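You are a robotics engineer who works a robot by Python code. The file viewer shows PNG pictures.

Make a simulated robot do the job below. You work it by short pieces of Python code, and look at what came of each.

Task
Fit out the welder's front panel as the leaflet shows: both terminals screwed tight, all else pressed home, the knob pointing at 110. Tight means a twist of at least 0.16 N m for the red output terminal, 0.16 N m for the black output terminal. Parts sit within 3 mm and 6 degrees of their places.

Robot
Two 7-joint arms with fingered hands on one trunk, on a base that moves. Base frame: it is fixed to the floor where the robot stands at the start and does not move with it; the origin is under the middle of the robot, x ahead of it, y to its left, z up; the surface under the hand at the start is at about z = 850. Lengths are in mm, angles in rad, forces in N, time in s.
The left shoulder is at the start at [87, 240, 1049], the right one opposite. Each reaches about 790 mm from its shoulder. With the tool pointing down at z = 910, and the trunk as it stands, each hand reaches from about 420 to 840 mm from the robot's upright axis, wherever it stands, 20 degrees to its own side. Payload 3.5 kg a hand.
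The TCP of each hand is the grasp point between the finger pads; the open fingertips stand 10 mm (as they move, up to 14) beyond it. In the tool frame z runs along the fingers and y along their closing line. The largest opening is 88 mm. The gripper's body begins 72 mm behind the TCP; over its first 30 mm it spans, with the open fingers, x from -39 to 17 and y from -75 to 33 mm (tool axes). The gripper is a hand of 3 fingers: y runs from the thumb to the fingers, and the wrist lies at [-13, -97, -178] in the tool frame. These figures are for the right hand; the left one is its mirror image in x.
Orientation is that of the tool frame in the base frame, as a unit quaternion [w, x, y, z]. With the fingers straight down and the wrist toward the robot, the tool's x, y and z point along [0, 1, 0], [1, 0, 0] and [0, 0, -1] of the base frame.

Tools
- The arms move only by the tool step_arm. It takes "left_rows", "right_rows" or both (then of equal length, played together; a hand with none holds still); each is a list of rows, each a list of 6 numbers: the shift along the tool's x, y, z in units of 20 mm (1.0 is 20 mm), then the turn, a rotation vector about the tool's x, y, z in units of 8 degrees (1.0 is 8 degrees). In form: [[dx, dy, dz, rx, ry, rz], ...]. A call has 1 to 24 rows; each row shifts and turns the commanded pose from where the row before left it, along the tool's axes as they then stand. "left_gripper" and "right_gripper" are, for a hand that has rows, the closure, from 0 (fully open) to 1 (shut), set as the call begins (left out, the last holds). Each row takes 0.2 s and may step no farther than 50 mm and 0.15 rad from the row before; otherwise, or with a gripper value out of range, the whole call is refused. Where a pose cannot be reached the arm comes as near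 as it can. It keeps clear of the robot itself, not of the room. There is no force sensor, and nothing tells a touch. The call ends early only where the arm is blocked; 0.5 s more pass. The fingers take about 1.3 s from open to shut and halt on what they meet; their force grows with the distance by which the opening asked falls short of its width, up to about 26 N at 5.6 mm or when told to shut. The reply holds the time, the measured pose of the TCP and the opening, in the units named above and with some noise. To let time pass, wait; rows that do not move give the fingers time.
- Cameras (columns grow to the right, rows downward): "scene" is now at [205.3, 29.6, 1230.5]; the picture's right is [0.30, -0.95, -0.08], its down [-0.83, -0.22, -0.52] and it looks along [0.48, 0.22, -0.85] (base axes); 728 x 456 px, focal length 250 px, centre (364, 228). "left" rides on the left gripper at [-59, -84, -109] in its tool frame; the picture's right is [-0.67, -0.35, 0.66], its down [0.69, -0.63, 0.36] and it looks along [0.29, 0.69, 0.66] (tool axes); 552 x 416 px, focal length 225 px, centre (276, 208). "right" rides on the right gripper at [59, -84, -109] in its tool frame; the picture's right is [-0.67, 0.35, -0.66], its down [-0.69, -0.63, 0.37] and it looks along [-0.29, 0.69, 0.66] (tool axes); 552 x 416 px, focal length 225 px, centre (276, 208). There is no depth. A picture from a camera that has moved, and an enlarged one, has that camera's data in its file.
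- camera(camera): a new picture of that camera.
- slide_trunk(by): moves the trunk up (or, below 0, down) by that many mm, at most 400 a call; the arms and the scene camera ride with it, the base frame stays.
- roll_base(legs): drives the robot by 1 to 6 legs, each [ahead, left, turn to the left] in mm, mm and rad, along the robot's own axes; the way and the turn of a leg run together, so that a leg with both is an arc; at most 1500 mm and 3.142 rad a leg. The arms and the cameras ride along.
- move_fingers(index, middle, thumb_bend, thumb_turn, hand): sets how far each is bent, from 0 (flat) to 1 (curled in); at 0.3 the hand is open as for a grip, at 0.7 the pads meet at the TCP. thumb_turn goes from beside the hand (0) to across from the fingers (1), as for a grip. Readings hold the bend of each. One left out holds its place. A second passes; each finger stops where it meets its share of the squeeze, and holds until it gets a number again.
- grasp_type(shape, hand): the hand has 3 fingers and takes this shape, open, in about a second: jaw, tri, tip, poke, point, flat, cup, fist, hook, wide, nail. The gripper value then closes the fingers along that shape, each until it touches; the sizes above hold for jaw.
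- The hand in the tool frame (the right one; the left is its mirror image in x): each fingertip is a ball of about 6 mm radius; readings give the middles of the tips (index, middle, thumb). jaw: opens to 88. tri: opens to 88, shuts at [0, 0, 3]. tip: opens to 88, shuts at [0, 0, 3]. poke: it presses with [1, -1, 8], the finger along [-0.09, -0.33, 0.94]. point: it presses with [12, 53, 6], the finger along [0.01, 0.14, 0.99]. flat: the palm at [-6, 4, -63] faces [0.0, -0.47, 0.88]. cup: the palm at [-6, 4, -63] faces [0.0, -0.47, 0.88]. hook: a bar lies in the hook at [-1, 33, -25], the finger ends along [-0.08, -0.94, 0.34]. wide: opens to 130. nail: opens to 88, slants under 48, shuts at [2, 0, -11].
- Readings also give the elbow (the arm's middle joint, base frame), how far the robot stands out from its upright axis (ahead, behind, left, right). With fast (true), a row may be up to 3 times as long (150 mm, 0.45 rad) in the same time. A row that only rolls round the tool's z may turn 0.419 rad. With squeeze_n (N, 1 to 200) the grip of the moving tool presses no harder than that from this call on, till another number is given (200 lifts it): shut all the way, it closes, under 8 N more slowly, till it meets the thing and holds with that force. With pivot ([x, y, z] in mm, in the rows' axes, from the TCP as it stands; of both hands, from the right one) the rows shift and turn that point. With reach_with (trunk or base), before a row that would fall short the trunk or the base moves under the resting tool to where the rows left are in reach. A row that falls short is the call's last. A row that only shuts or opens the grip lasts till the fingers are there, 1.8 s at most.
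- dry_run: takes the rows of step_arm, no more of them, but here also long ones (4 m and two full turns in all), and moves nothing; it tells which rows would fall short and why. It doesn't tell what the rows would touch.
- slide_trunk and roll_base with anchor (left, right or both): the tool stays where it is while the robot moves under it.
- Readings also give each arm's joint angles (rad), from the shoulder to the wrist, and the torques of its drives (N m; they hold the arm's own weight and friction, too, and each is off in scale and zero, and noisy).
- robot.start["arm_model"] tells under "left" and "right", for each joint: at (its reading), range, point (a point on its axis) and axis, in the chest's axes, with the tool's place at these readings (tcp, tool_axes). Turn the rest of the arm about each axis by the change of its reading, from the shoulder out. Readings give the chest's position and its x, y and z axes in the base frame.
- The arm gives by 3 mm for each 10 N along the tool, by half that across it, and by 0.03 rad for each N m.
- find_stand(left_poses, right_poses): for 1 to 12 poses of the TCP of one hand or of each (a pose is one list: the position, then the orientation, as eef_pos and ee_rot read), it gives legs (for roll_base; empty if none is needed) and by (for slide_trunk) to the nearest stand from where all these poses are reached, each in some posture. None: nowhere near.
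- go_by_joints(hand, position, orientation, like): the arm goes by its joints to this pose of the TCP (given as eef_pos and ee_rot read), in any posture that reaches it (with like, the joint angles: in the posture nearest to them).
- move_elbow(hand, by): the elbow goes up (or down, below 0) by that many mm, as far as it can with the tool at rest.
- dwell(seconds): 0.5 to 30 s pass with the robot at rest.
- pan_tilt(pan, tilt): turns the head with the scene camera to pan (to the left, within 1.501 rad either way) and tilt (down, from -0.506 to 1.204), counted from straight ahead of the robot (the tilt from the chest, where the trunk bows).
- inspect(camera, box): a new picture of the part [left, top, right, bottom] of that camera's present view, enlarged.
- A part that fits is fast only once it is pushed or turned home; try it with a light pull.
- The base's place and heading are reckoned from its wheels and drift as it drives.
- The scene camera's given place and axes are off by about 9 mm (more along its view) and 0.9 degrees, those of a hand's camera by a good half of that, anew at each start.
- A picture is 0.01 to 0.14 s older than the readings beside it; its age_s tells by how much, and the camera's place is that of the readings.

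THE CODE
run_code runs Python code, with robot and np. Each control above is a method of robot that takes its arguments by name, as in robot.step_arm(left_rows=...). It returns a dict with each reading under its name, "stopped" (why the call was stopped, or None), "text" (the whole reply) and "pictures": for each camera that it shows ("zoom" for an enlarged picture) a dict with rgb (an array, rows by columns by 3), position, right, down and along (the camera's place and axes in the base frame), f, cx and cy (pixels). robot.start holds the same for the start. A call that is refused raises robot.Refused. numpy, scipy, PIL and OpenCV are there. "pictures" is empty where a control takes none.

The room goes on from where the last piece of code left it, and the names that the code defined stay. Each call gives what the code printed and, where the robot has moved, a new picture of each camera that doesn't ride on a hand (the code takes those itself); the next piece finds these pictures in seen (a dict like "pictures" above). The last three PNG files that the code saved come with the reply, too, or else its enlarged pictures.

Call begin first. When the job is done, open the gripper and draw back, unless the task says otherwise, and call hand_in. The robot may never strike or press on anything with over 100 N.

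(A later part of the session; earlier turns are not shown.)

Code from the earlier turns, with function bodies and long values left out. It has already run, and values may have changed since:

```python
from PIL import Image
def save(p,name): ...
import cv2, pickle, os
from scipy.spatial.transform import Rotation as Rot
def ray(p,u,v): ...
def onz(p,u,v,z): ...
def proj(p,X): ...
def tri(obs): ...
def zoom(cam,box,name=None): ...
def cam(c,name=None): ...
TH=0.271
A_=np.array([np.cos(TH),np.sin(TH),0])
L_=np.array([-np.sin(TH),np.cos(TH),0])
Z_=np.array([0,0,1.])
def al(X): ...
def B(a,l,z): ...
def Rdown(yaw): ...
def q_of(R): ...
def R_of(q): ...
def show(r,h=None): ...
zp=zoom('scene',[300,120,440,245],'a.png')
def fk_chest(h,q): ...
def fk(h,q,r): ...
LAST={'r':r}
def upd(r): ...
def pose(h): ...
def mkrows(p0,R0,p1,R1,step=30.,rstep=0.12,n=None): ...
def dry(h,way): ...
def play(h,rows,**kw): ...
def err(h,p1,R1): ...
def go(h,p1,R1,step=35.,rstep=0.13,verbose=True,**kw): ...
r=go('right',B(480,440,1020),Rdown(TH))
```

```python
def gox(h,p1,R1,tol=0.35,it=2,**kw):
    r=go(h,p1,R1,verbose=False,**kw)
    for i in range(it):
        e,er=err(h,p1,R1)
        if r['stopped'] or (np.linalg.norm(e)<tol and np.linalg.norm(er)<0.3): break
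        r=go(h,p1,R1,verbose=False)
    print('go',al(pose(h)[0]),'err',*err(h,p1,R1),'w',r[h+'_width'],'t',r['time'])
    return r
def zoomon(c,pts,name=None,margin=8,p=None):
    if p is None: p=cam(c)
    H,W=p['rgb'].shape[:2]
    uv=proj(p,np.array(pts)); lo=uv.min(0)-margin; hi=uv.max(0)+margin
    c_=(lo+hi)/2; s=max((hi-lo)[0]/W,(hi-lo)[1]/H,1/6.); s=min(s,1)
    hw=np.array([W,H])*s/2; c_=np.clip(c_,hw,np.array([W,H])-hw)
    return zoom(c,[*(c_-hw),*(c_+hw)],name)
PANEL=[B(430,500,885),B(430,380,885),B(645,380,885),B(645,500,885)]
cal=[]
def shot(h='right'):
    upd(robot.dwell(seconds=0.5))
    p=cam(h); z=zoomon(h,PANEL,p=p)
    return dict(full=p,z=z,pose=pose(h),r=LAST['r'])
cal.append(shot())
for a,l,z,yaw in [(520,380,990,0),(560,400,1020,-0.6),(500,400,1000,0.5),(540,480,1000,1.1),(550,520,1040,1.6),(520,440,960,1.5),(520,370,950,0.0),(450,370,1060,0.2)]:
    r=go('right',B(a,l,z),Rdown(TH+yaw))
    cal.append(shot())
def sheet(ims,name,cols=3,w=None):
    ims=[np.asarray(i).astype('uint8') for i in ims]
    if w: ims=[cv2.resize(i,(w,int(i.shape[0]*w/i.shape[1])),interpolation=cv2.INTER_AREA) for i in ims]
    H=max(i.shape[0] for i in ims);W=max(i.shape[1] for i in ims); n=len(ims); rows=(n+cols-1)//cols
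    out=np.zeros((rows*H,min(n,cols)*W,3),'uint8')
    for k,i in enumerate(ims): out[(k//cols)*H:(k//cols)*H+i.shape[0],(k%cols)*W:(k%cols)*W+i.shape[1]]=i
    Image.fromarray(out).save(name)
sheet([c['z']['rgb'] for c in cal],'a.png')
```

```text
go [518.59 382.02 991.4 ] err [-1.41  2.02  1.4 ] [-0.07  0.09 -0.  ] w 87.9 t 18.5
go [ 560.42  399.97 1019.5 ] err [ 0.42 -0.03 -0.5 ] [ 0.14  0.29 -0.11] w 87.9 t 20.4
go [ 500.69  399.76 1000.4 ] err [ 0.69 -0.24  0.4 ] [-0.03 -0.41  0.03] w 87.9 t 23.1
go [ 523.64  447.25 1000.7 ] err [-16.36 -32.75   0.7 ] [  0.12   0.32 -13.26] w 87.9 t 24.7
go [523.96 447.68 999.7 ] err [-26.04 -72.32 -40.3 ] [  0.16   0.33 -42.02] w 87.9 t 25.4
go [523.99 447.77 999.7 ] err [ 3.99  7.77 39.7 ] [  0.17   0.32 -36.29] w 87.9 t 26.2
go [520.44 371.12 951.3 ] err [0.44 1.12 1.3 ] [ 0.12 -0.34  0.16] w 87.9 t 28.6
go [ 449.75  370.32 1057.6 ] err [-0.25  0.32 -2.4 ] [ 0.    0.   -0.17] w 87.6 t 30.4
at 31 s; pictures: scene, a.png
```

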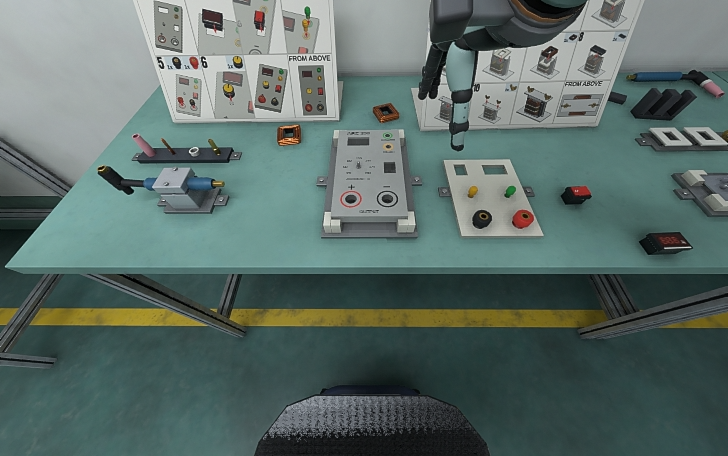

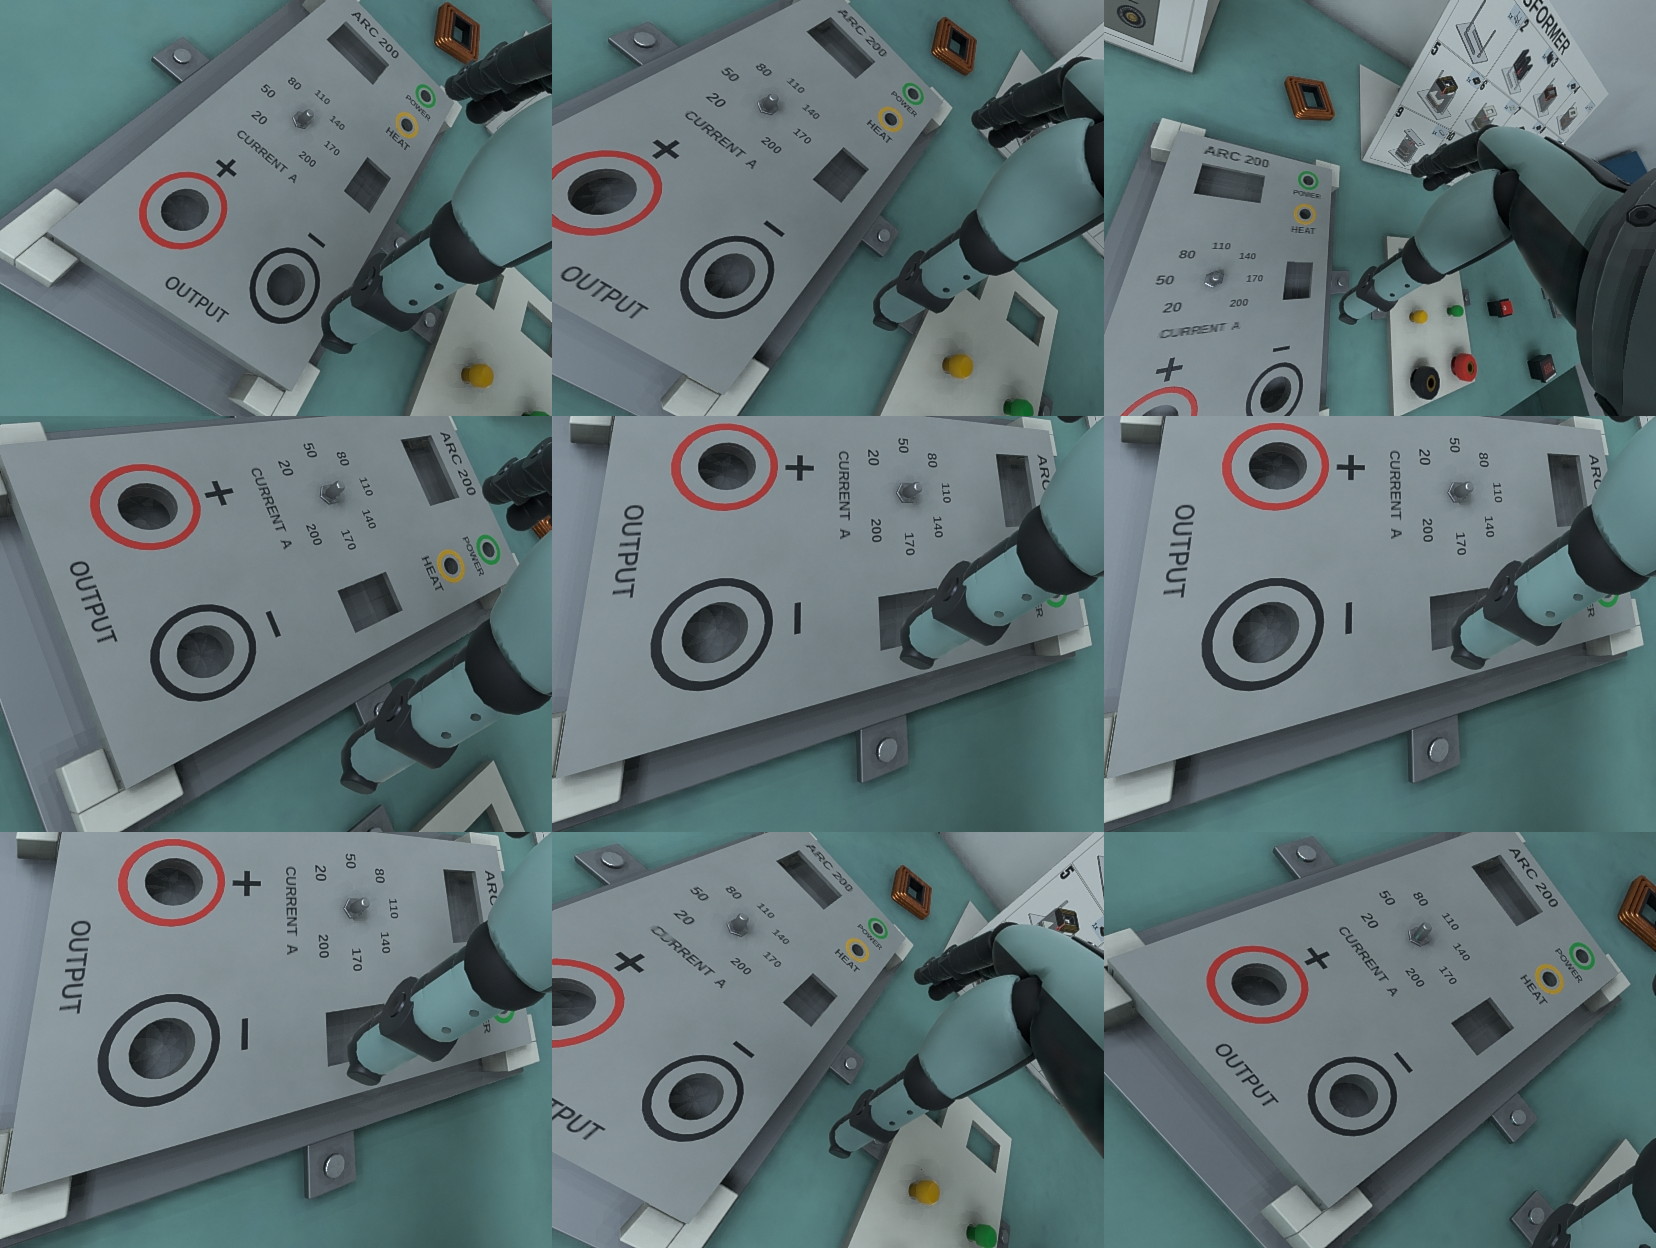

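```python
def ortho(p,a0,a1,l0,l1,z,res=0.25):
    # picture: up = +a, right = -l
    aa=np.arange(a1,a0,-res); ll=np.arange(l1,l0,-res)
    LL,AA=np.meshgrid(ll,aa)
    X=AA[...,None]*A_+LL[...,None]*L_+z*Z_
    uv=proj(p,X).astype('float32')
    return cv2.remap(np.asarray(p['rgb']).astype('uint8'),uv[...,0]-0.5,uv[...,1]-0.5,cv2.INTER_CUBIC)
sheet([ortho(c['z'],405,660,365,520,885,0.5) for c in cal]+[ortho(zp,405,660,365,520,885,0.5)],'a.png',cols=5)
c=cal[1]; print({k:v for k,v in c['z'].items() if k!='rgb'},{k:v for k,v in c['full'].items() if k!='rgb'})
for c in cal:
    p,R=c['pose']; f=c['full']; print(R.T@(f['position']-p), (R.T@np.stack([f['right'],f['down'],f['along']],1)).round(4).ravel().tolist())
```

```text
{'position': array([ 300.7,  539. , 1100.9]), 'right': array([ 0.52, -0.55,  0.65]), 'down': array([-0.42, -0.83, -0.36]), 'along': array([ 0.74, -0.09, -0.66]), 'f': 346.6, 'cx': 424.4, 'cy': 135.7, 'age_s': 0.052} {'position': array([ 300.7,  539. , 1100.9]), 'right': array([ 0.52, -0.55,  0.65]), 'down': array([-0.42, -0.83, -0.36]), 'along': array([ 0.74, -0.09, -0.66]), 'f': 225.4, 'cx': 276.0, 'cy': 208.0, 'age_s': 0.052}
[  58.01  -84.04 -109.7 ] [-0.67, -0.6856, -0.2847, 0.3493, -0.6296, 0.6939, -0.6551, 0.3654, 0.6613]
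[  56.8   -84.82 -109.43] [-0.6709, -0.6846, -0.2848, 0.3485, -0.6301, 0.6938, -0.6545, 0.3663, 0.6614]
[  59.36  -82.38 -107.89] [-0.669, -0.6855, -0.2873, 0.3478, -0.6303, 0.694, -0.6568, 0.3645, 0.6601]
[  59.09  -85.62 -110.14] [-0.6722, -0.6831, -0.2853, 0.3472, -0.6313, 0.6935, -0.6538, 0.3672, 0.6616]
[  58.15  -85.34 -110.19] [-0.6693, -0.6869, -0.2832, 0.3498, -0.6276, 0.6955, -0.6555, 0.3664, 0.6604]
[  58.15  -85.34 -110.09] [-0.6694, -0.6868, -0.2833, 0.3497, -0.6278, 0.6954, -0.6555, 0.3664, 0.6604]
[  58.15  -85.34 -110.19] [-0.6695, -0.6867, -0.2834, 0.3497, -0.6278, 0.6953, -0.6554, 0.3664, 0.6604]
[  57.1   -83.55 -110.41] [-0.6699, -0.6855, -0.2852, 0.3502, -0.6304, 0.6928, -0.6547, 0.3643, 0.6624]
[  57.64  -84.04 -109.23] [-0.6693, -0.6854, -0.2869, 0.347, -0.6298, 0.6949, -0.657, 0.3657, 0.6593]
at 31 s; pictures: a.png
```

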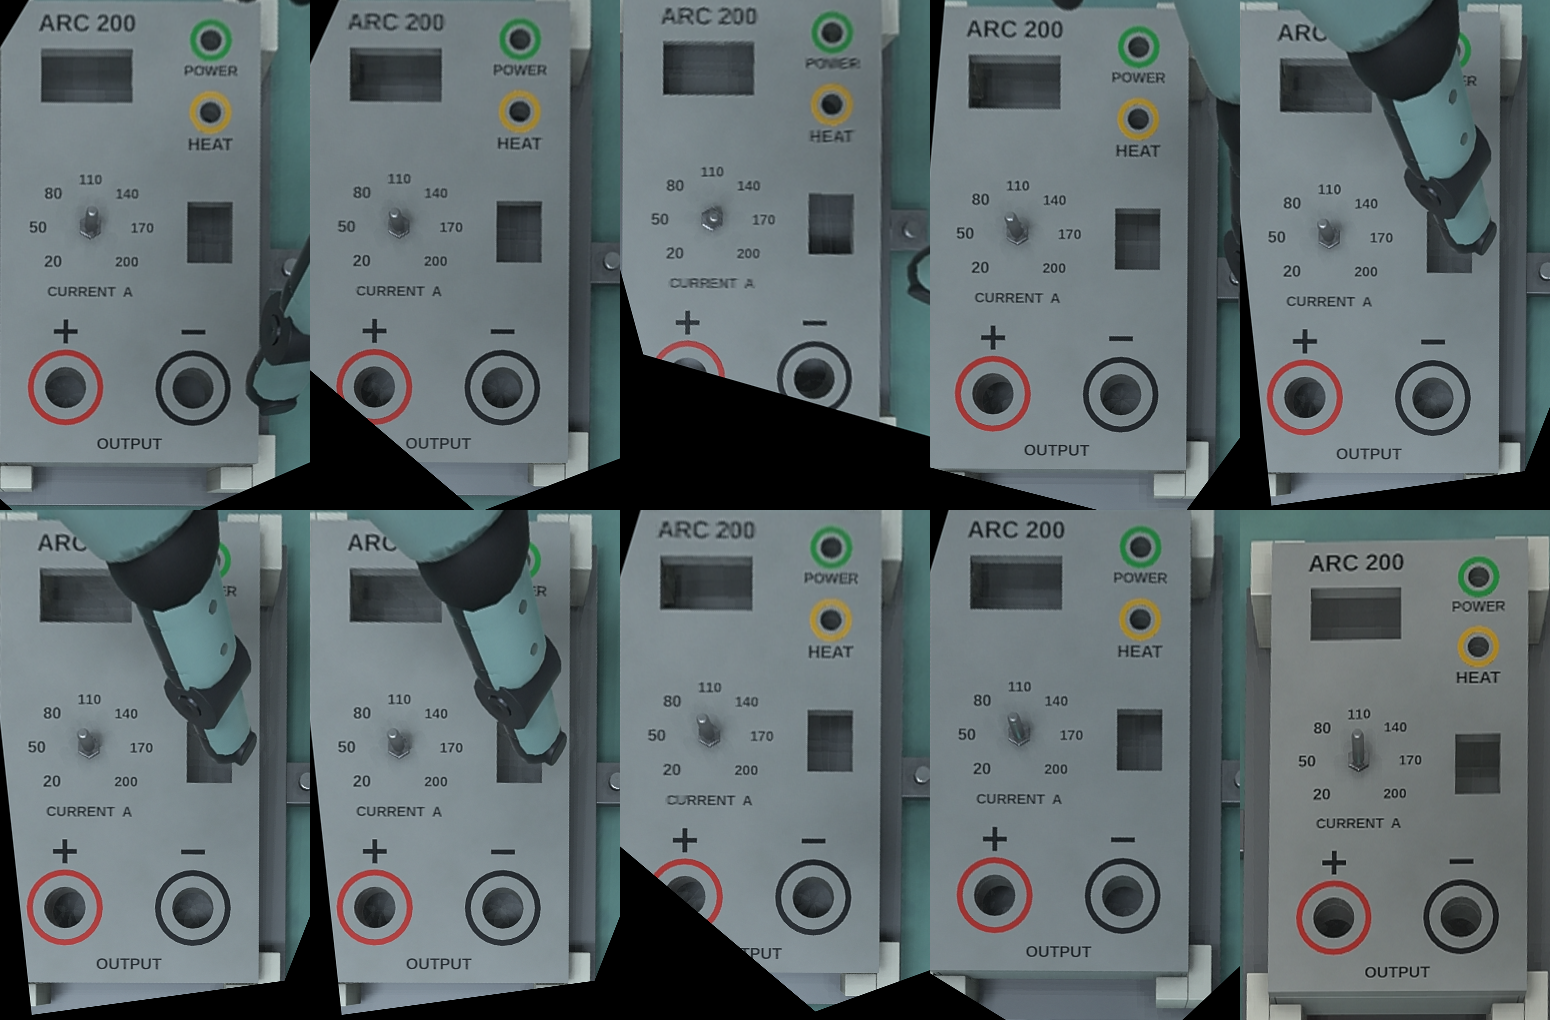

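```python
def short(r):
    ls=[l for l in r['text'].split('\n') if not any(l.startswith(k) for k in ['time','left_','right_','trunk travel','robot x','stands out','chest','head pan'])]
    return ' | '.join(ls)
def go(h,p1,R1,step=35.,rstep=0.13,verbose=True,**kw):
    p,R=pose(h); r=play(h,mkrows(p,R,np.array(p1,float),R1,step,rstep),**kw)
    if verbose: print('go',al(pose(h)[0]),'err',*err(h,p1,R1),'w',r[h+'_width'],'t',r['time'],short(r))
    return r
def Rt(yaw,pitch=0,roll=0):
    return Rdown(TH+yaw)@Rot.from_rotvec([pitch,0,0]).as_matrix()@Rot.from_rotvec([0,roll,0]).as_matrix()
for a,l,z,R in [(520,420,1030,Rt(-0.9)),(540,430,1010,Rt(-1.4)),(540,440,1040,Rt(-1.8)),(520,430,1020,Rt(-0.5,0.3)),(500,430,1020,Rt(0,0,0.3)),(520,400,1020,Rt(0,-0.25,-0.2)),(500,420,1080,Rt(0.6))]:
    r=go('right',B(a,l,z),R)
    cal.append(shot())
sheet([c['z']['rgb'] for c in cal[9:]],'a.png',cols=4)
```

```text
go [ 518.42  420.26 1031.3 ] err [-1.58  0.26  1.3 ] [-0.14  0.09 -0.11] w 87.6 t 33.2 right joints allow a turn about the tool's z of: [0.873, -1.571]
go [ 541.76  428.41 1008.5 ] err [ 1.76 -1.59 -1.5 ] [ 0.12  0.11 -0.02] w 87.6 t 35.0 right joints allow a turn about the tool's z of: [0.175, -2.094]
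go [ 540.9   436.54 1028.8 ] err [  0.9   -3.46 -11.2 ] [ 0.17 -0.28  8.05] w 87.6 t 37.8 right hand out of reach, approached as far as the arm can: row 3 (row 3: the arm would meet the robot's body; short by 4.0 mm and 0.052 rad) | right joints allow a turn about the tool's z of: [0.0, -2.269]
go [ 519.1   430.55 1020.1 ] err [-0.9   0.55  0.1 ] [-0.03  0.38  0.  ] w 87.6 t 41.2 right joints allow a turn about the tool's z of: [1.047, -1.047]
go [ 499.26  427.87 1020.8 ] err [-0.74 -2.13  0.8 ] [ 0.07 -0.46 -0.06] w 87.6 t 43.1 right joints allow a turn about the tool's z of: [5.585, -0.873]
go [ 520.51  401.62 1019.4 ] err [ 0.51  1.62 -0.6 ] [-0.38  0.11 -0.06] w 87.6 t 45.0 right joints allow a turn about the tool's z of: [5.585, -0.873]
go [ 501.49  420.19 1080.1 ] err [1.49 0.19 0.1 ] [ 0.35 -0.11  0.33] w 87.6 t 47.2 right joints allow a turn about the tool's z of: [2.443, -0.175]
at 48 s; pictures: scene
```

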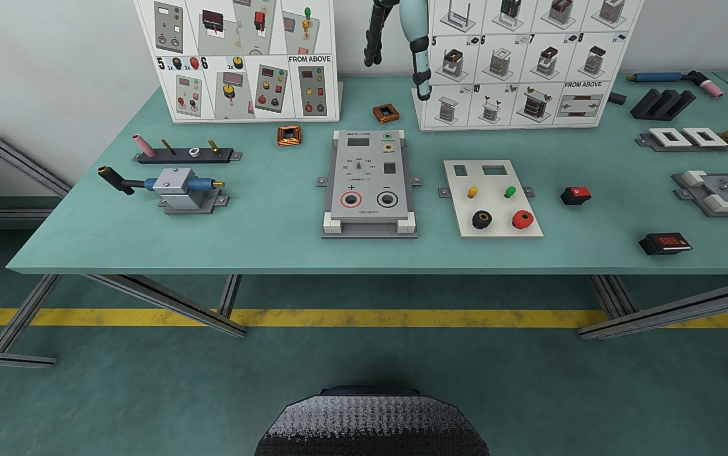

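```python
from scipy.optimize import least_squares
RES=0.25; A0,A1,L0,L1=405,665,365,530
def o2w(u,v,z=885): return B(A1-v*RES,L1-u*RES,z)
def w2o(a,l): return (L1-l)/RES,(A1-a)/RES
def feat(im):
    g=im.astype('float32'); g=g.min(2)
    return cv2.GaussianBlur(g,(0,0),1.5)
ref=ortho(cal[8]['z'],A0,A1,L0,L1,885,RES)
# centres of marks in the 0.5 mm picture of view 8 (origin a=660,l=520)
marks={'ARC':(85,20,50,14),'POWER':(210,68,32,10),'HEAT':(210,141,26,10),'110':(89,177,15,9),'80':(52,191,13,9),'140':(126,191,15,9),'50':(37,224,13,9),'170':(141,225,15,9),'20':(52,258,13,9),'200':(126,259,15,9),'CUR':(89,289,46,9),'+':(64,328,16,14),'-':(193,329,16,8),'OUT':(128,441,36,10),'ring_r':(64,385,42,42),'ring_k':(193,386,42,42),'ring_g':(210,38,24,24),'ring_y':(210,110,24,24)}
TM={}
for k,(u,v,w,h) in marks.items():
    uu,vv=w2o(660-v*0.5,520-u*0.5); uu=int(uu);vv=int(vv)
    t=feat(ref)[vv-2*h:vv+2*h+1,uu-2*w:uu+2*w+1].copy(); m=np.ones_like(t)
    if k.startswith('ring'):
        yy,xx=np.mgrid[-2*h:2*h+1,-2*w:2*w+1]; rr=np.hypot(xx,yy); m=((rr>(1.2 if w>30 else 1.05)*w)&(rr<2*w)).astype('float32')
    TM[k]=(t,m,uu,vv)
def match(p,pc=None,search=70,z=885,thr=0.85,TMs=None):
    # returns pixel in p of each mark
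    pc=pc or p
    o=feat(ortho(pc,A0-20,A1+20,L0-20,L1+20,z,RES)); out={}
    for k,(t,m,uu,vv) in (TMs or TM).items():
        h,w=t.shape[0]//2,t.shape[1]//2; u0=int(uu+80-w-search); v0=int(vv+80-h-search)
        if u0<0 or v0<0: u0=max(u0,0); v0=max(v0,0)
        sub=o[v0:v0+2*h+1+2*search,u0:u0+2*w+1+2*search]
        s=cv2.matchTemplate(sub,t,cv2.TM_CCOEFF_NORMED,mask=m); s[~np.isfinite(s)]=-1; s[s>1.001]=-1
        j,i=np.unravel_index(s.argmax(),s.shape)
        if s.max()<thr or i in(0,s.shape[1]-1) or j in (0,s.shape[0]-1): continue
        di=0.5*(s[j,i-1]-s[j,i+1])/(s[j,i-1]-2*s[j,i]+s[j,i+1]); dj=0.5*(s[j-1,i]-s[j+1,i])/(s[j-1,i]-2*s[j,i]+s[j+1,i])
        X=o2w(u0+i+di+w-80,v0+j+dj+h-80,z); uv=proj(pc,X)
        H,W=p['rgb'].shape[:2]
        if 5<uv[0]<W-5 and 5<uv[1]<H-5: out[k]=uv
    return out
views=[c['z'] for i,c in enumerate(cal) if i not in (5,6)]
obs=[match(v) for v in views]; print([len(o) for o in obs])
keys=list(TM)
def corr(p,x):
    Rc=np.stack([p['right'],p['down'],p['along']],1); U,_,Vt=np.linalg.svd(Rc); Rc=U@Vt
    R2=Rc@Rot.from_rotvec(x[3:6]).as_matrix(); q=dict(p)
    q['position']=np.array(p['position'])+Rc@x[:3]; q['right'],q['down'],q['along']=R2.T
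    if len(x)>6: q['f']=p['f']*(1+x[6])
    return q
def resid(x,ret=False):
    P=x[8:].reshape(-1,2); out=[]
    for v,o in zip(views,obs):
        q=corr(v,np.r_[x[:6],0])
        e=[al(onz(q,*uv,x[7]))[:2]-P[keys.index(k)] for k,uv in o.items()]
        out.append(np.array(e).reshape(-1,2))
    return out if ret else np.r_[np.concatenate(out).ravel(),x[6]]
x0=np.r_[np.zeros(7),885,np.array([al(o2w(TM[k][2],TM[k][3]))[:2] for k in keys]).ravel()]
sol=least_squares(resid,x0,loss='soft_l1',f_scale=0.3,x_scale=np.r_[1,1,1,.005,.005,.005,.005,np.ones(len(x0)-7)])
print(sol.x[:3],np.degrees(sol.x[3:6]),sol.x[6:8])
for e in resid(sol.x,True): print(len(e),np.median(e,0),e.std(0))
```

```text
[18, 17, 15, 18, 13, 16, 18, 18, 16, 16, 18, 16, 16, 18]
[ 9.25  1.92 -3.91] [-0.   -0.66 -0.46] [  0.   891.36]
18 [-0.42 -0.1 ] [0.28 0.18]
17 [-0.13  0.09] [0.09 0.08]
15 [0.99 0.59] [0.06 0.14]
18 [-0.95  0.35] [0.27 0.14]
13 [-0.01 -0.18] [0.09 0.06]
16 [ 0.83 -0.33] [0.2  0.27]
18 [0.72 0.06] [0.21 0.1 ]
18 [-0.99 -0.32] [0.33 0.05]
16 [ 0.2  -0.88] [0.28 0.14]
16 [-0.22  0.56] [0.22 0.09]
18 [-0.11  0.43] [0.26 0.22]
16 [ 0.23 -0.11] [0.05 0.07]
16 [-0.23 -0.15] [0.09 0.06]
18 [ 0.18 -0.02] [0.04 0.1 ]
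at 48 s; pictures: none, as the robot has not moved
```

```python
cs=[c for i,c in enumerate(cal) if i not in (5,6)]
nv=len(views); nk=len(keys)
def res2(x):
    P=x[:2*nk].reshape(-1,2); out=[]
    X=P[:,:1]*A_+P[:,1:]*L_+891*Z_
    for i,(v,o) in enumerate(zip(views,obs)):
        q=corr(v,x[2*nk+6*i:2*nk+6*i+6])
        idx=[keys.index(k) for k in o]
        out.append((proj(q,X[idx])-np.array(list(o.values()))).ravel())
    P0=sol.x[8:].reshape(-1,2)
    return np.r_[np.concatenate(out),(P-P0).ravel()*0.05]
x0=np.r_[sol.x[8:],np.tile(sol.x[:6],nv)]
s2=least_squares(res2,x0,loss='soft_l1',f_scale=0.3,x_scale=np.r_[np.ones(2*nk),np.tile([1,1,1,.005,.005,.005],nv)])
print('rms px',np.sqrt(np.mean(s2.fun**2)),np.median(abs(s2.fun)))
PM=s2.x[:2*nk].reshape(-1,2); print(dict(zip(keys,PM.round(2).tolist())))
for i in range(nv):
    xi=s2.x[2*nk+6*i:2*nk+6*i+6]; q=corr(views[i],xi); p,R=cs[i]['pose']
    Rc=np.stack([q['right'],q['down'],q['along']],1)
    if i==0: Rm0=R.T@Rc
    pf,Rf,_,_=fk('right',cs[i]['r']['right_joint angles'],cs[i]['r'])
    print(i,'vs cam',xi[:3],np.degrees(xi[3:]),' vs eef',R.T@(q['position']-p),np.degrees(Rot.from_matrix(Rm0.T@R.T@Rc).as_rotvec()),' vs fk',Rf.T@(q['position']-pf))
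```

```text
rms px 0.03842974509041896 0.0199073701084842
{'ARC': [645.25, 473.44], 'POWER': [622.18, 410.99], 'HEAT': [585.89, 410.66], '110': [567.28, 470.81], '80': [560.1, 489.18], '140': [560.51, 452.31], '50': [543.61, 496.51], '170': [543.68, 444.68], '20': [526.77, 488.89], '200': [526.68, 452.01], 'CUR': [511.55, 470.33], '+': [492.05, 482.64], '-': [492.23, 418.28], 'OUT': [436.04, 450.22], 'ring_r': [463.67, 482.42], 'ring_k': [463.82, 418.06], 'ring_g': [637.21, 411.17], 'ring_y': [601.41, 410.85]}
0 vs cam [ 6.56  2.2  -4.27] [ 0.1  -0.14 -0.52]  vs eef [  53.33  -86.09 -116.02] [ 0. -0.  0.]  vs fk [  55.02  -82.73 -114.62]
1 vs cam [ 6.58  2.34 -3.9 ] [ 0.12 -0.12 -0.56]  vs eef [  51.89  -86.71 -115.46] [0.01 0.01 0.04]  vs fk [  55.26  -82.18 -114.78]
2 vs cam [ 8.15  3.56 -4.88] [ 0.12 -0.26 -0.46]  vs eef [  52.87  -85.18 -115.17] [-0.05  0.03  0.04]  vs fk [  56.41  -84.15 -114.42]
3 vs cam [ 7.68  2.35 -3.45] [ 0.09 -0.23 -0.64]  vs eef [  53.31  -86.83 -116.58] [-0.06 -0.09  0.08]  vs fk [  53.17  -82.02 -114.25]
4 vs cam [ 6.8   2.21 -3.3 ] [ 0.03 -0.23 -0.47]  vs eef [  53.01  -86.64 -116.02] [ 0.06 -0.08 -0.01]  vs fk [  51.82  -82.69 -114.33]
5 vs cam [ 5.74  2.74 -3.45] [ 0.21 -0.1  -0.53]  vs eef [  52.36  -85.67 -115.46] [ 0.03 -0.01 -0.04]  vs fk [  54.29  -82.49 -114.51]
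6 vs cam [ 6.16  3.03 -4.66] [ 0.14 -0.23 -0.54]  vs eef [  52.77  -87.05 -115.24] [0.03 0.09 0.  ]  vs fk [  53.17  -81.85 -114.46]
7 vs cam [ 5.67  2.38 -3.88] [ 0.22 -0.14 -0.49]  vs eef [  52.46  -85.85 -114.74] [ 0.11 -0.07  0.02]  vs fk [  55.7   -84.72 -113.04]
8 vs cam [ 6.79  3.38 -4.35] [ 0.15 -0.27 -0.58]  vs eef [  52.18  -86.17 -115.99] [ 0.   -0.09  0.08]  vs fk [  55.84  -85.64 -112.67]
9 vs cam [ 6.84  2.32 -4.  ] [ 0.17 -0.18 -0.53]  vs eef [  52.4   -85.61 -115.53] [ 0.09  0.04 -0.03]  vs fk [  57.08  -87.16 -112.75]
10 vs cam [ 7.43  2.36 -5.22] [ 0.11 -0.14 -0.54]  vs eef [  52.47  -85.78 -116.17] [-0.07  0.05  0.06]  vs fk [  56.07  -83.24 -113.22]
11 vs cam [ 6.57  3.18 -3.95] [ 0.18 -0.23 -0.52]  vs eef [  53.82  -85.86 -115.4 ] [-0.13  0.09 -0.08]  vs fk [  54.63  -83.73 -112.4 ]
12 vs cam [ 6.64  2.48 -4.02] [ 0.17 -0.21 -0.48]  vs eef [  52.39  -86.4  -115.76] [ 0.19 -0.11  0.09]  vs fk [  56.23  -84.2  -110.53]
13 vs cam [ 6.01  2.18 -3.85] [ 0.05 -0.24 -0.63]  vs eef [  53.2   -87.49 -116.05] [-0.04 -0.02 -0.17]  vs fk [  52.65  -81.6  -113.99]
at 48 s; pictures: none, as the robot has not moved
```

```python
ZP=891.
vq=[corr(views[i],s2.x[2*nk+6*i:2*nk+6*i+6]) for i in range(nv)]
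def Rc_(q): return np.stack([q['right'],q['down'],q['along']],1)
TMOUNT={'right':np.mean([cs[i]['pose'][1].T@(vq[i]['position']-cs[i]['pose'][0]) for i in range(nv)],0)}
RMOUNT={'right':Rot.from_matrix([cs[i]['pose'][1].T@Rc_(vq[i]) for i in range(nv)]).mean().as_matrix()}
XC={'right':s2.x[2*nk:].reshape(-1,6).mean(0)}
print(TMOUNT,RMOUNT,XC)
PX=PM[:,:1]*A_+PM[:,1:]*L_+ZP*Z_
def pnp(p,x0=None,pc=None,search=70,verbose=True,PXX=None):
    # p corrected (roughly) already
    PXX=PX if PXX is None else PXX
    q=p
    for it in range(2):
        o=match(p,q,search=search if it==0 else 12,z=ZP,thr=0.8 if it==0 else 0.88,TMs=TM2)
        if len(o)<5: print('pnp: few marks',list(o)); return None
        idx=[keys.index(k) for k in o]; U=np.array(list(o.values()))
        f=lambda x: np.r_[(proj(corr(p,x),PXX[idx])-U).ravel(),x[:3]*0.01,x[3:]*3]
        s=least_squares(f,np.zeros(6),loss='cauchy',f_scale=0.3,x_scale=[1,1,1,.005,.005,.005]); q=corr(p,s.x)
    if verbose: print('pnp n',len(o),'med px %.2f max %.2f'%(np.median(abs(s.fun[:-6])),abs(s.fun[:-6]).max()),'corr',s.x[:3],np.degrees(s.x[3:]))
    return q
# templates anew, in true geometry
refs=[ortho(vq[i],A0,A1,L0,L1,ZP,RES).astype('float32') for i in (0,3,6,13)]
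ref2=np.median(refs,0); TM2={}
PX2=[]
for k in keys:
    t,m,_,_=TM[k]; h,w=t.shape[0]//2,t.shape[1]//2
    uu,vv=w2o(*PM[keys.index(k)]); uu=int(round(uu)); vv=int(round(vv))
    TM2[k]=(feat(ref2)[vv-h:vv+h+1,uu-w:uu+w+1].copy(),m,uu,vv); PX2.append(o2w(uu,vv,ZP))
PX=np.array(PX2)
Image.fromarray(ref2.astype('uint8')).save('a.png')
q=pnp(zp,search=70)
XS=q
```

```text
{'right': array([  52.75,  -86.24, -115.68])} {'right': array([[-0.66, -0.69, -0.28],
       [ 0.36, -0.63,  0.69],
       [-0.66,  0.36,  0.66]])} {'right': array([ 6.69,  2.62, -4.08,  0.  , -0.  , -0.01])}
pnp n 18 med px 0.03 max 0.19 corr [-0.45 -2.22 -2.07] [ 0.9  -1.09 -0.01]
at 48 s; pictures: a.png
```

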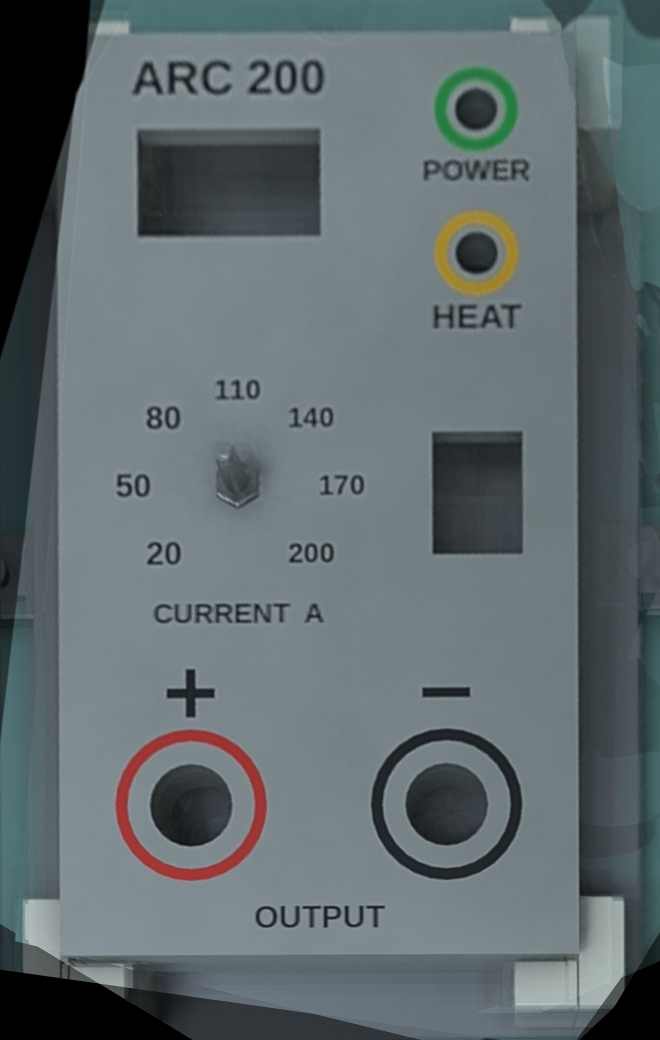

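```python
from scipy.ndimage import map_coordinates
g2=cv2.GaussianBlur(ref2.mean(2),(0,0),1.0)
def edge_along(g,p0,d,half=8):
    s=np.arange(-half,half+.01,0.25); v=map_coordinates(g,[p0[1]+s*d[1],p0[0]+s*d[0]],order=1)
    gr=np.abs(np.gradient(v)); gr=np.convolve(gr,np.ones(5)/5,'same'); i=gr.argmax(); w=gr*(abs(s-s[i])<1.6)
    return np.array(p0)+np.array(d)*(w@s/w.sum())
HOLE={}
for k,(u,v,r_) in dict(g=(476,108.5,21),y=(476.5,253,21),r=(191,805,41),k=(447,804.5,41)).items():
    E=np.array([edge_along(g2,(u+r_*np.cos(t),v+r_*np.sin(t)),(np.cos(t),np.sin(t)),4) for t in np.linspace(0,6.283,48,endpoint=False)])
    s=least_squares(lambda x:np.hypot(E[:,0]-x[0],E[:,1]-x[1])-x[2],[u,v,r_],loss='soft_l1',f_scale=.3)
    HOLE[k]=al(o2w(*s.x[:2],ZP)); print(k,HOLE[k],'dia',s.x[2]/2)
for k,(u0,v0,u1,v1) in dict(m=(137.5,129,320.5,236.5),s=(432.5,432.5,523,553.5)).items():
    l_=np.mean([edge_along(g2,(u0,v),(1,0),4)[0] for v in np.linspace(v0+15,v1-15,9)]); r_=np.mean([edge_along(g2,(u1,v),(1,0),4)[0] for v in np.linspace(v0+15,v1-15,9)])
    t_=np.mean([edge_along(g2,(u,v0),(0,1),4)[1] for u in np.linspace(u0+15,u1-15,9)]); b_=np.mean([edge_along(g2,(u,v1),(0,1),4)[1] for u in np.linspace(u0+15,u1-15,9)])
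    HOLE[k]=al(o2w((l_+r_)/2,(t_+b_)/2,ZP)); print(k,HOLE[k],(r_-l_)/4,(b_-t_)/4)
HOLE['n']=(PM[keys.index('50')]+PM[keys.index('170')])/2; print(HOLE['n'])
def hcam(p,h='right'):
    # picture with the camera's pose from calibrated mount; mean of the two readings
    q=corr(p,XC[h]); pe,Re=pose(h)
    q['position']=(q['position']+pe+Re@TMOUNT[h])/2
    R2=Rot.from_matrix([Rc_(q),Re@RMOUNT[h]]).mean().as_matrix(); q['right'],q['down'],q['along']=R2.T
    return q
def hz(pts,name=None,h='right',margin=8):
    p=hcam(cam(h),h); return hcam(zoomon(h,pts,name,margin,p=p),h)
r=go('right',B(480,220,1000),Rt(-0.3))
upd(robot.dwell(seconds=0.5))
h1=hcam(cam('right','a.png'))
```

```text
g [637.77 411.09 891.  ] dia 10.406926782498946
y [601.87 410.95 891.  ] dia 10.420232997959806
r [463.78 482.29 891.  ] dia 20.4664869541318
k [464.07 418.44 891.  ] dia 20.491414710439354
m [619.44 472.89 891.  ] 45.666194948458575 26.733482890270402
s [541.93 410.73 891.  ] 22.49978612827934 30.59536720657762
[543.65 470.6 ]
go [ 473.9   218.93 1000.5 ] err [-6.1  -1.07  0.5 ] [-0.21  0.15 -0.12] w 87.6 t 49.8 right joints allow a turn about the tool's z of: [5.76, -0.698]
at 50 s; pictures: scene, a.png
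```

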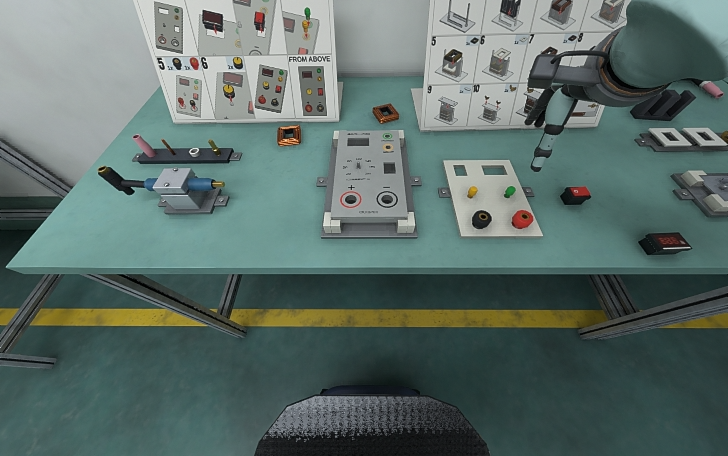

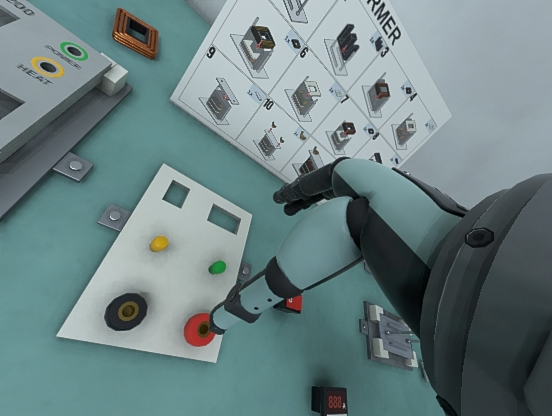

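```python
print(al(pose('right')[0]))
def scene_fix():
    # correction of the scene camera from the panel, to apply to other pictures taken at this rest
    p=cam('scene'); z=zoomon('scene',PANEL,p=p); q=pnp(corr(z,XSC))
    return q
Rz_=Rc_(zp); XSC=np.r_[Rz_.T@(XS['position']-zp['position']),Rot.from_matrix(Rz_.T@Rc_(XS)).as_rotvec()]
def like(p,q):
    p=dict(p)
    for k in ['position','right','down','along']: p[k]=q[k]
    return p
def sz(pts,q,name=None,margin=8):
    p=like(cam('scene'),q); return like(zoomon('scene',pts,name,margin,p=p),q)
qs=scene_fix()
sm=sz([B(385,-20,870)],qs,'a.png')
ss=sz([B(485,80,870)],qs,'b.png')
print(dry('right',[(B(420,20,980),Rt(-0.3)),(B(385,-20,950),Rt(-0.3)),(B(385,-20,950),Rt(0)),(B(385,-20,865),Rt(0))]))
```

```text
[ 474.08  218.46 1001.  ]
pnp n 18 med px 0.03 max 0.24 corr [ 0.03 -0.09 -0.05] [-0.01 -0.   -0.  ]
every row is in reach
right fingertips at the last pose, as now bent (base frame): [[426.0, 104.0, 863.0], [431.0, 90.0, 862.0], [332.0, 72.0, 864.0]]
at 50 s; pictures: scene, a.png, b.png
```

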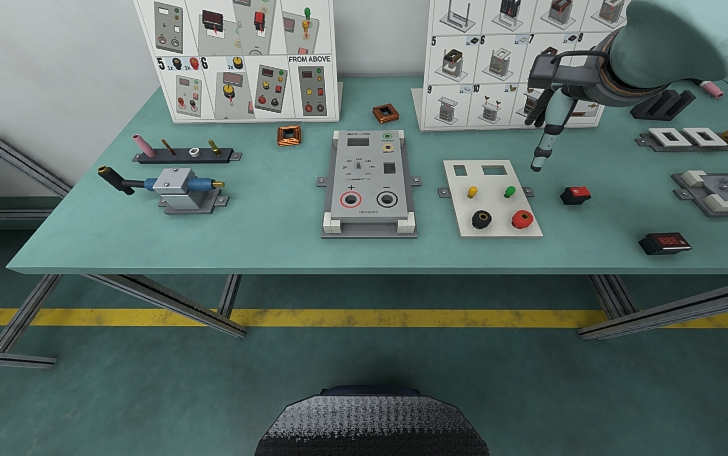

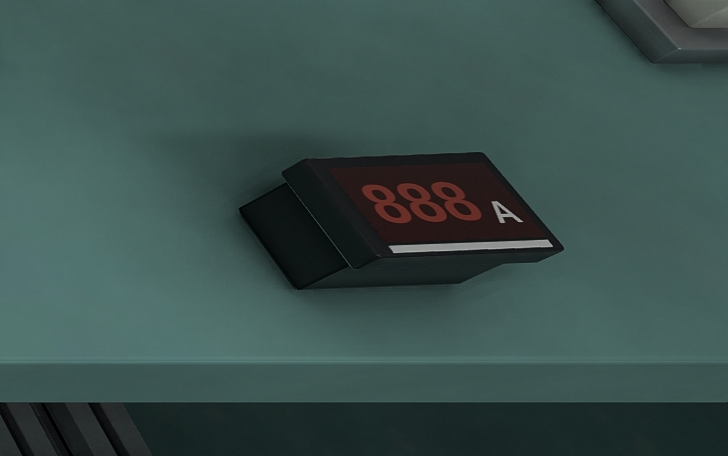

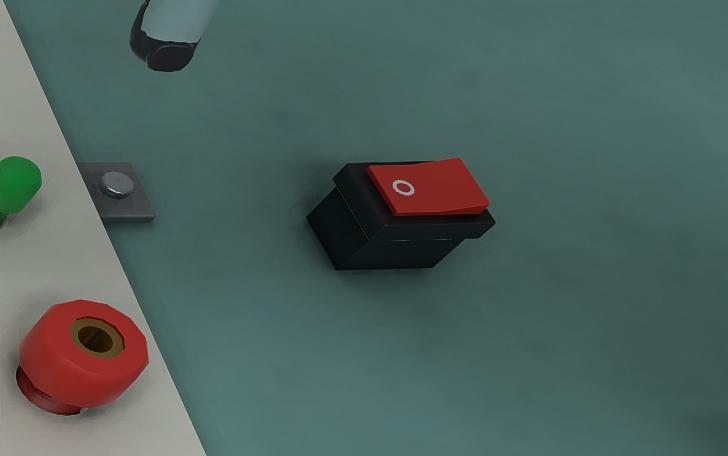

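```python
print(LAST['r']['text'])
r=go('right',B(480,60,960),Rt(-0.3))
upd(robot.dwell(seconds=0.5)); print(al(pose('right')[0]))
hs=hz([B(485,80,870)],'a.png',margin=30)
r=go('right',B(400,-30,950),Rt(-0.3))
upd(robot.dwell(seconds=0.5)); print(al(pose('right')[0]))
hm=hz([B(385,-20,870)],'b.png',margin=45)
print(LAST['r']['text'])
```

```text
time: 50.3
left_eef_pos: [82.6, 877.7, 1207.5]
left_ee_rot: [0.001, 0.605, 0.797, -0.001]
left_width: 87.9
left_shape: jaw
left_bend: [0.3, 0.3, 0.3, 0.97]
left_fingertips: [[-4.9, 49.5, 2.6], [9.2, 50.0, 3.2], [-0.6, -49.6, 1.5]]
left_joint angles: [0.084, 1.887, 1.271, 1.838, 2.852, -2.473, 1.58]
left_joint torques: [3.1, 5.53, 4.34, -2.92, 0.09, 0.07, 0.16]
left_elbow: [-168.3, 956.6, 1165.4]
right_eef_pos: [398.3, 337.4, 1001.0]
right_ee_rot: [0.001, 0.718, 0.696, -0.002]
right_width: 87.6
right_shape: jaw
right_bend: [0.3, 0.3, 0.3, 0.97]
right_fingertips: [[4.7, 49.6, 2.2], [-9.2, 50.0, 2.5], [-0.3, -50.6, 1.3]]
right_joint angles: [2.11, 1.473, -1.501, 2.199, -2.339, 1.745, -2.173]
right_joint torques: [8.05, 0.62, 6.26, -2.74, -0.31, -0.22, 0.04]
right_elbow: [231.6, 50.5, 1184.3]
trunk travel left (down, up): [-143.0, 312.0]
robot x, y, heading: [-150.7, 427.4, 0.268]
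stands out: [568.0, 261.0, 585.0, 532.0]
chest position: [-103.2, 437.8, 1057.0]
chest axes: [[0.9306, 0.2596, -0.2581], [-0.2689, 0.9632, -0.0005], [0.2484, 0.0699, 0.9661]]
head pan, tilt: [0.0, 0.749]
go [483.52  60.05 960.2 ] err [3.52 0.05 0.2 ] [-0.05 -0.16 -0.12] w 87.6 t 52.3 right joints allow a turn about the tool's z of: [5.76, -0.349]
[483.58  60.25 960.3 ]
go [399.4 -29.8 948.8] err [-0.6  0.2 -1.2] [0.  0.  0.2] w 87.6 t 54.1 right joints allow a turn about the tool's z of: [6.109, -0.175]
[400.48 -29.27 950.  ]
time: 54.6
left_eef_pos: [82.8, 876.3, 1207.7]
left_ee_rot: [0.0, 0.605, 0.797, -0.001]
left_width: 87.9
left_shape: jaw
left_bend: [0.3, 0.3, 0.3, 0.97]
left_fingertips: [[-4.9, 49.5, 2.6], [9.2, 50.0, 3.2], [-0.6, -49.6, 1.5]]
left_joint angles: [0.082, 1.887, 1.267, 1.838, 2.847, -2.466, 1.574]
left_joint torques: [2.89, 5.41, 4.15, -2.85, 0.0, 0.21, 0.1]
left_elbow: [-168.3, 956.6, 1165.4]
right_eef_pos: [393.7, 79.0, 950.0]
right_ee_rot: [-0.001, 0.717, 0.697, -0.001]
right_width: 87.6
right_shape: jaw
right_bend: [0.3, 0.3, 0.3, 0.97]
right_fingertips: [[4.7, 49.6, 2.2], [-9.2, 50.0, 2.5], [-0.3, -50.6, 1.3]]
right_joint angles: [1.859, 2.239, -1.625, 2.171, -2.044, 1.133, -2.705]
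right_joint torques: [1.85, -0.26, 6.74, -2.11, -0.15, -0.34, 0.1]
right_elbow: [37.9, -60.3, 1148.8]
trunk travel left (down, up): [-143.0, 312.0]
robot x, y, heading: [-150.7, 427.4, 0.268]
stands out: [491.0, 261.0, 584.0, 586.0]
chest position: [-104.0, 437.8, 1057.5]
chest axes: [[0.9309, 0.2599, -0.2566], [-0.2688, 0.9632, 0.0002], [0.2472, 0.0688, 0.9665]]
head pan, tilt: [0.0, 0.749]
at 55 s; pictures: scene, a.png, b.png
```

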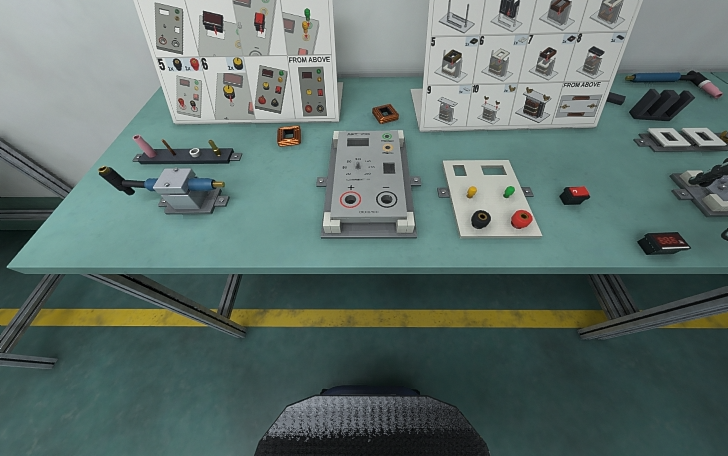

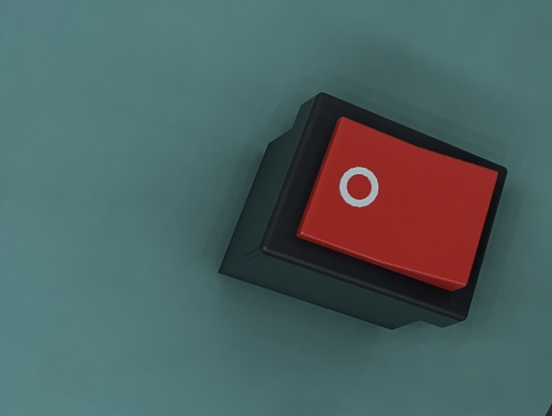

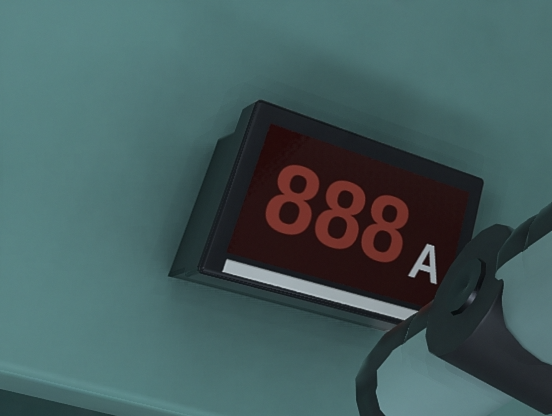

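```python
def T(*o):
    X,r=tri(o); return al(X),r
print('meter')
for n,a,b in [('FL top',(304,160),(258,101)),('FR top',(484,152),(484,179)),('NL top',(380,257),(198,270)),('NL bot',(297,290),(167,276)),('white L',(392,252),(222,272)),('disp FL',(326,167),(272,124)),('FL bezel bot',(281,172),(243,108))]:
    print(n,*T((sm,*a),(hm,*b)))
print('switch')
for n,a,b in [('FL top',(348,164),(321,93)),('NR top',(495,222),(466,320)),('NL top',(385,225),(262,250)),('NL bot',(336,270),(218,272)),('NR bot',(432,268),(394,329)),('O',(403,188),(359,187)),('red FR',(460,158),(499,171)),('red NL',(394,215),(298,236)),('red FL',(368,166),(340,118)),('red NR',(490,204),(467,286)),('FL bez bot',(333,178),(304,103))]:
    print(n,*T((ss,*a),(hs,*b)))
```

```text
meter
FL top [400.72  -6.99 877.71] [1.28 1.28]
FR top [402.74 -55.08 879.06] [1.11 1.11]
NL top [370.66  -7.97 878.51] [1.05 1.05]
NL bot [372.97 -10.07 854.57] [1.2 1.2]
white L [371.69 -11.62 878.85] [1.35 1.35]
disp FL [397.79 -10.62 878.44] [1.51 1.51]
FL bezel bot [400.76  -6.73 871.27] [1.3 1.3]
switch
FL top [501.77  82.64 878.29] [0.84 0.84]
NR top [477.65  49.77 879.33] [0.99 0.99]
NL top [476.99  82.16 878.63] [1.01 1.01]
NL bot [478.77  80.51 854.73] [0.92 0.92]
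NR bot [479.59  50.61 854.91] [0.79 0.79]
O [489.66  72.96 880.95] [0.87 0.87]
red FR [499.44  53.52 883.71] [0.69 0.69]
red NL [480.46  78.3  879.12] [1.02 1.02]
red FL [498.53  79.38 880.73] [1.06 1.06]
red NR [480.91  53.12 883.82] [0.87 0.87]
FL bez bot [502.12  82.63 871.45] [0.86 0.86]
at 55 s; pictures: none, as the robot has not moved
```

```python
r=go('right',B(450,10,920),Rt(-0.3),grip=1.0)
r=play('right',[[0]*6]*3); print(r['right_fingertips'],r['right_width'])
p=hcam(cam('right')); pe,Re=pose('right')
tips=[pe+Re@np.array(t) for t in r['right_fingertips']]
z=hz(tips,margin=25); im=np.array(z['rgb']).astype('uint8').copy()
for t in tips:
    u,v=proj(z,t); cv2.circle(im,(int(u),int(v)),int(6*z['f']/((t-z['position'])@z['along'])),(255,255,0),1)
Image.fromarray(im).save('a.png')
r=gox('right',B(450,10,872),Rt(-0.3))
for i in range(14):
    r=play('right',[[0,0,0.075,0,0,0]]); print(i,al(pose('right')[0]),r['right_joint torques'],r['right_fingertips'][0],r['stopped'])
    if i>2 and pose('right')[0][2]>872-1.5*(i+1)+2.2: break
```

```text
go [450.99  12.43 920.3 ] err [0.99 2.43 0.3 ] [-0.01  0.26 -0.04] w 67.4 t 55.4 right joints allow a turn about the tool's z of: [6.109, -0.349]
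[[4.4, 22.4, 2.8], [-7.6, 23.1, 2.5], [0.1, -24.5, 1.6]] 35.1
go [451.35  11.5  873.6 ] err [1.35 1.5  1.6 ] [-0.01  0.26  0.04] w 0.2 t 59.9
0 [450.33  11.57 872.7 ] [4.26, 2.65, 6.5, -1.41, -0.22, -0.27, 0.08] [5.0, -5.6, 0.8] None
1 [450.46  10.91 870.2 ] [4.46, 2.78, 6.58, -1.23, -0.17, -0.27, 0.05] [5.0, -5.6, 0.8] None
2 [449.95  11.68 869.3 ] [4.27, 2.47, 6.33, -1.21, -0.25, -0.34, 0.08] [5.0, -5.6, 0.8] None
3 [450.54  11.2  867.5 ] [4.52, 2.88, 6.49, -1.06, -0.16, -0.28, 0.04] [5.0, -5.6, 0.8] None
4 [451.56  11.13 866.2 ] [4.45, 2.63, 6.5, -1.03, -0.18, -0.21, 0.06] [5.0, -5.6, 0.8] None
5 [449.6   12.29 864.9 ] [4.63, 2.74, 6.51, -1.31, -0.17, -0.29, 0.07] [5.0, -5.6, 0.8] None
6 [451.6   10.91 864.1 ] [4.35, 2.75, 6.22, -1.38, -0.22, -0.33, 0.08] [5.0, -5.6, 0.8] None
at 64 s; pictures: scene, a.png
```

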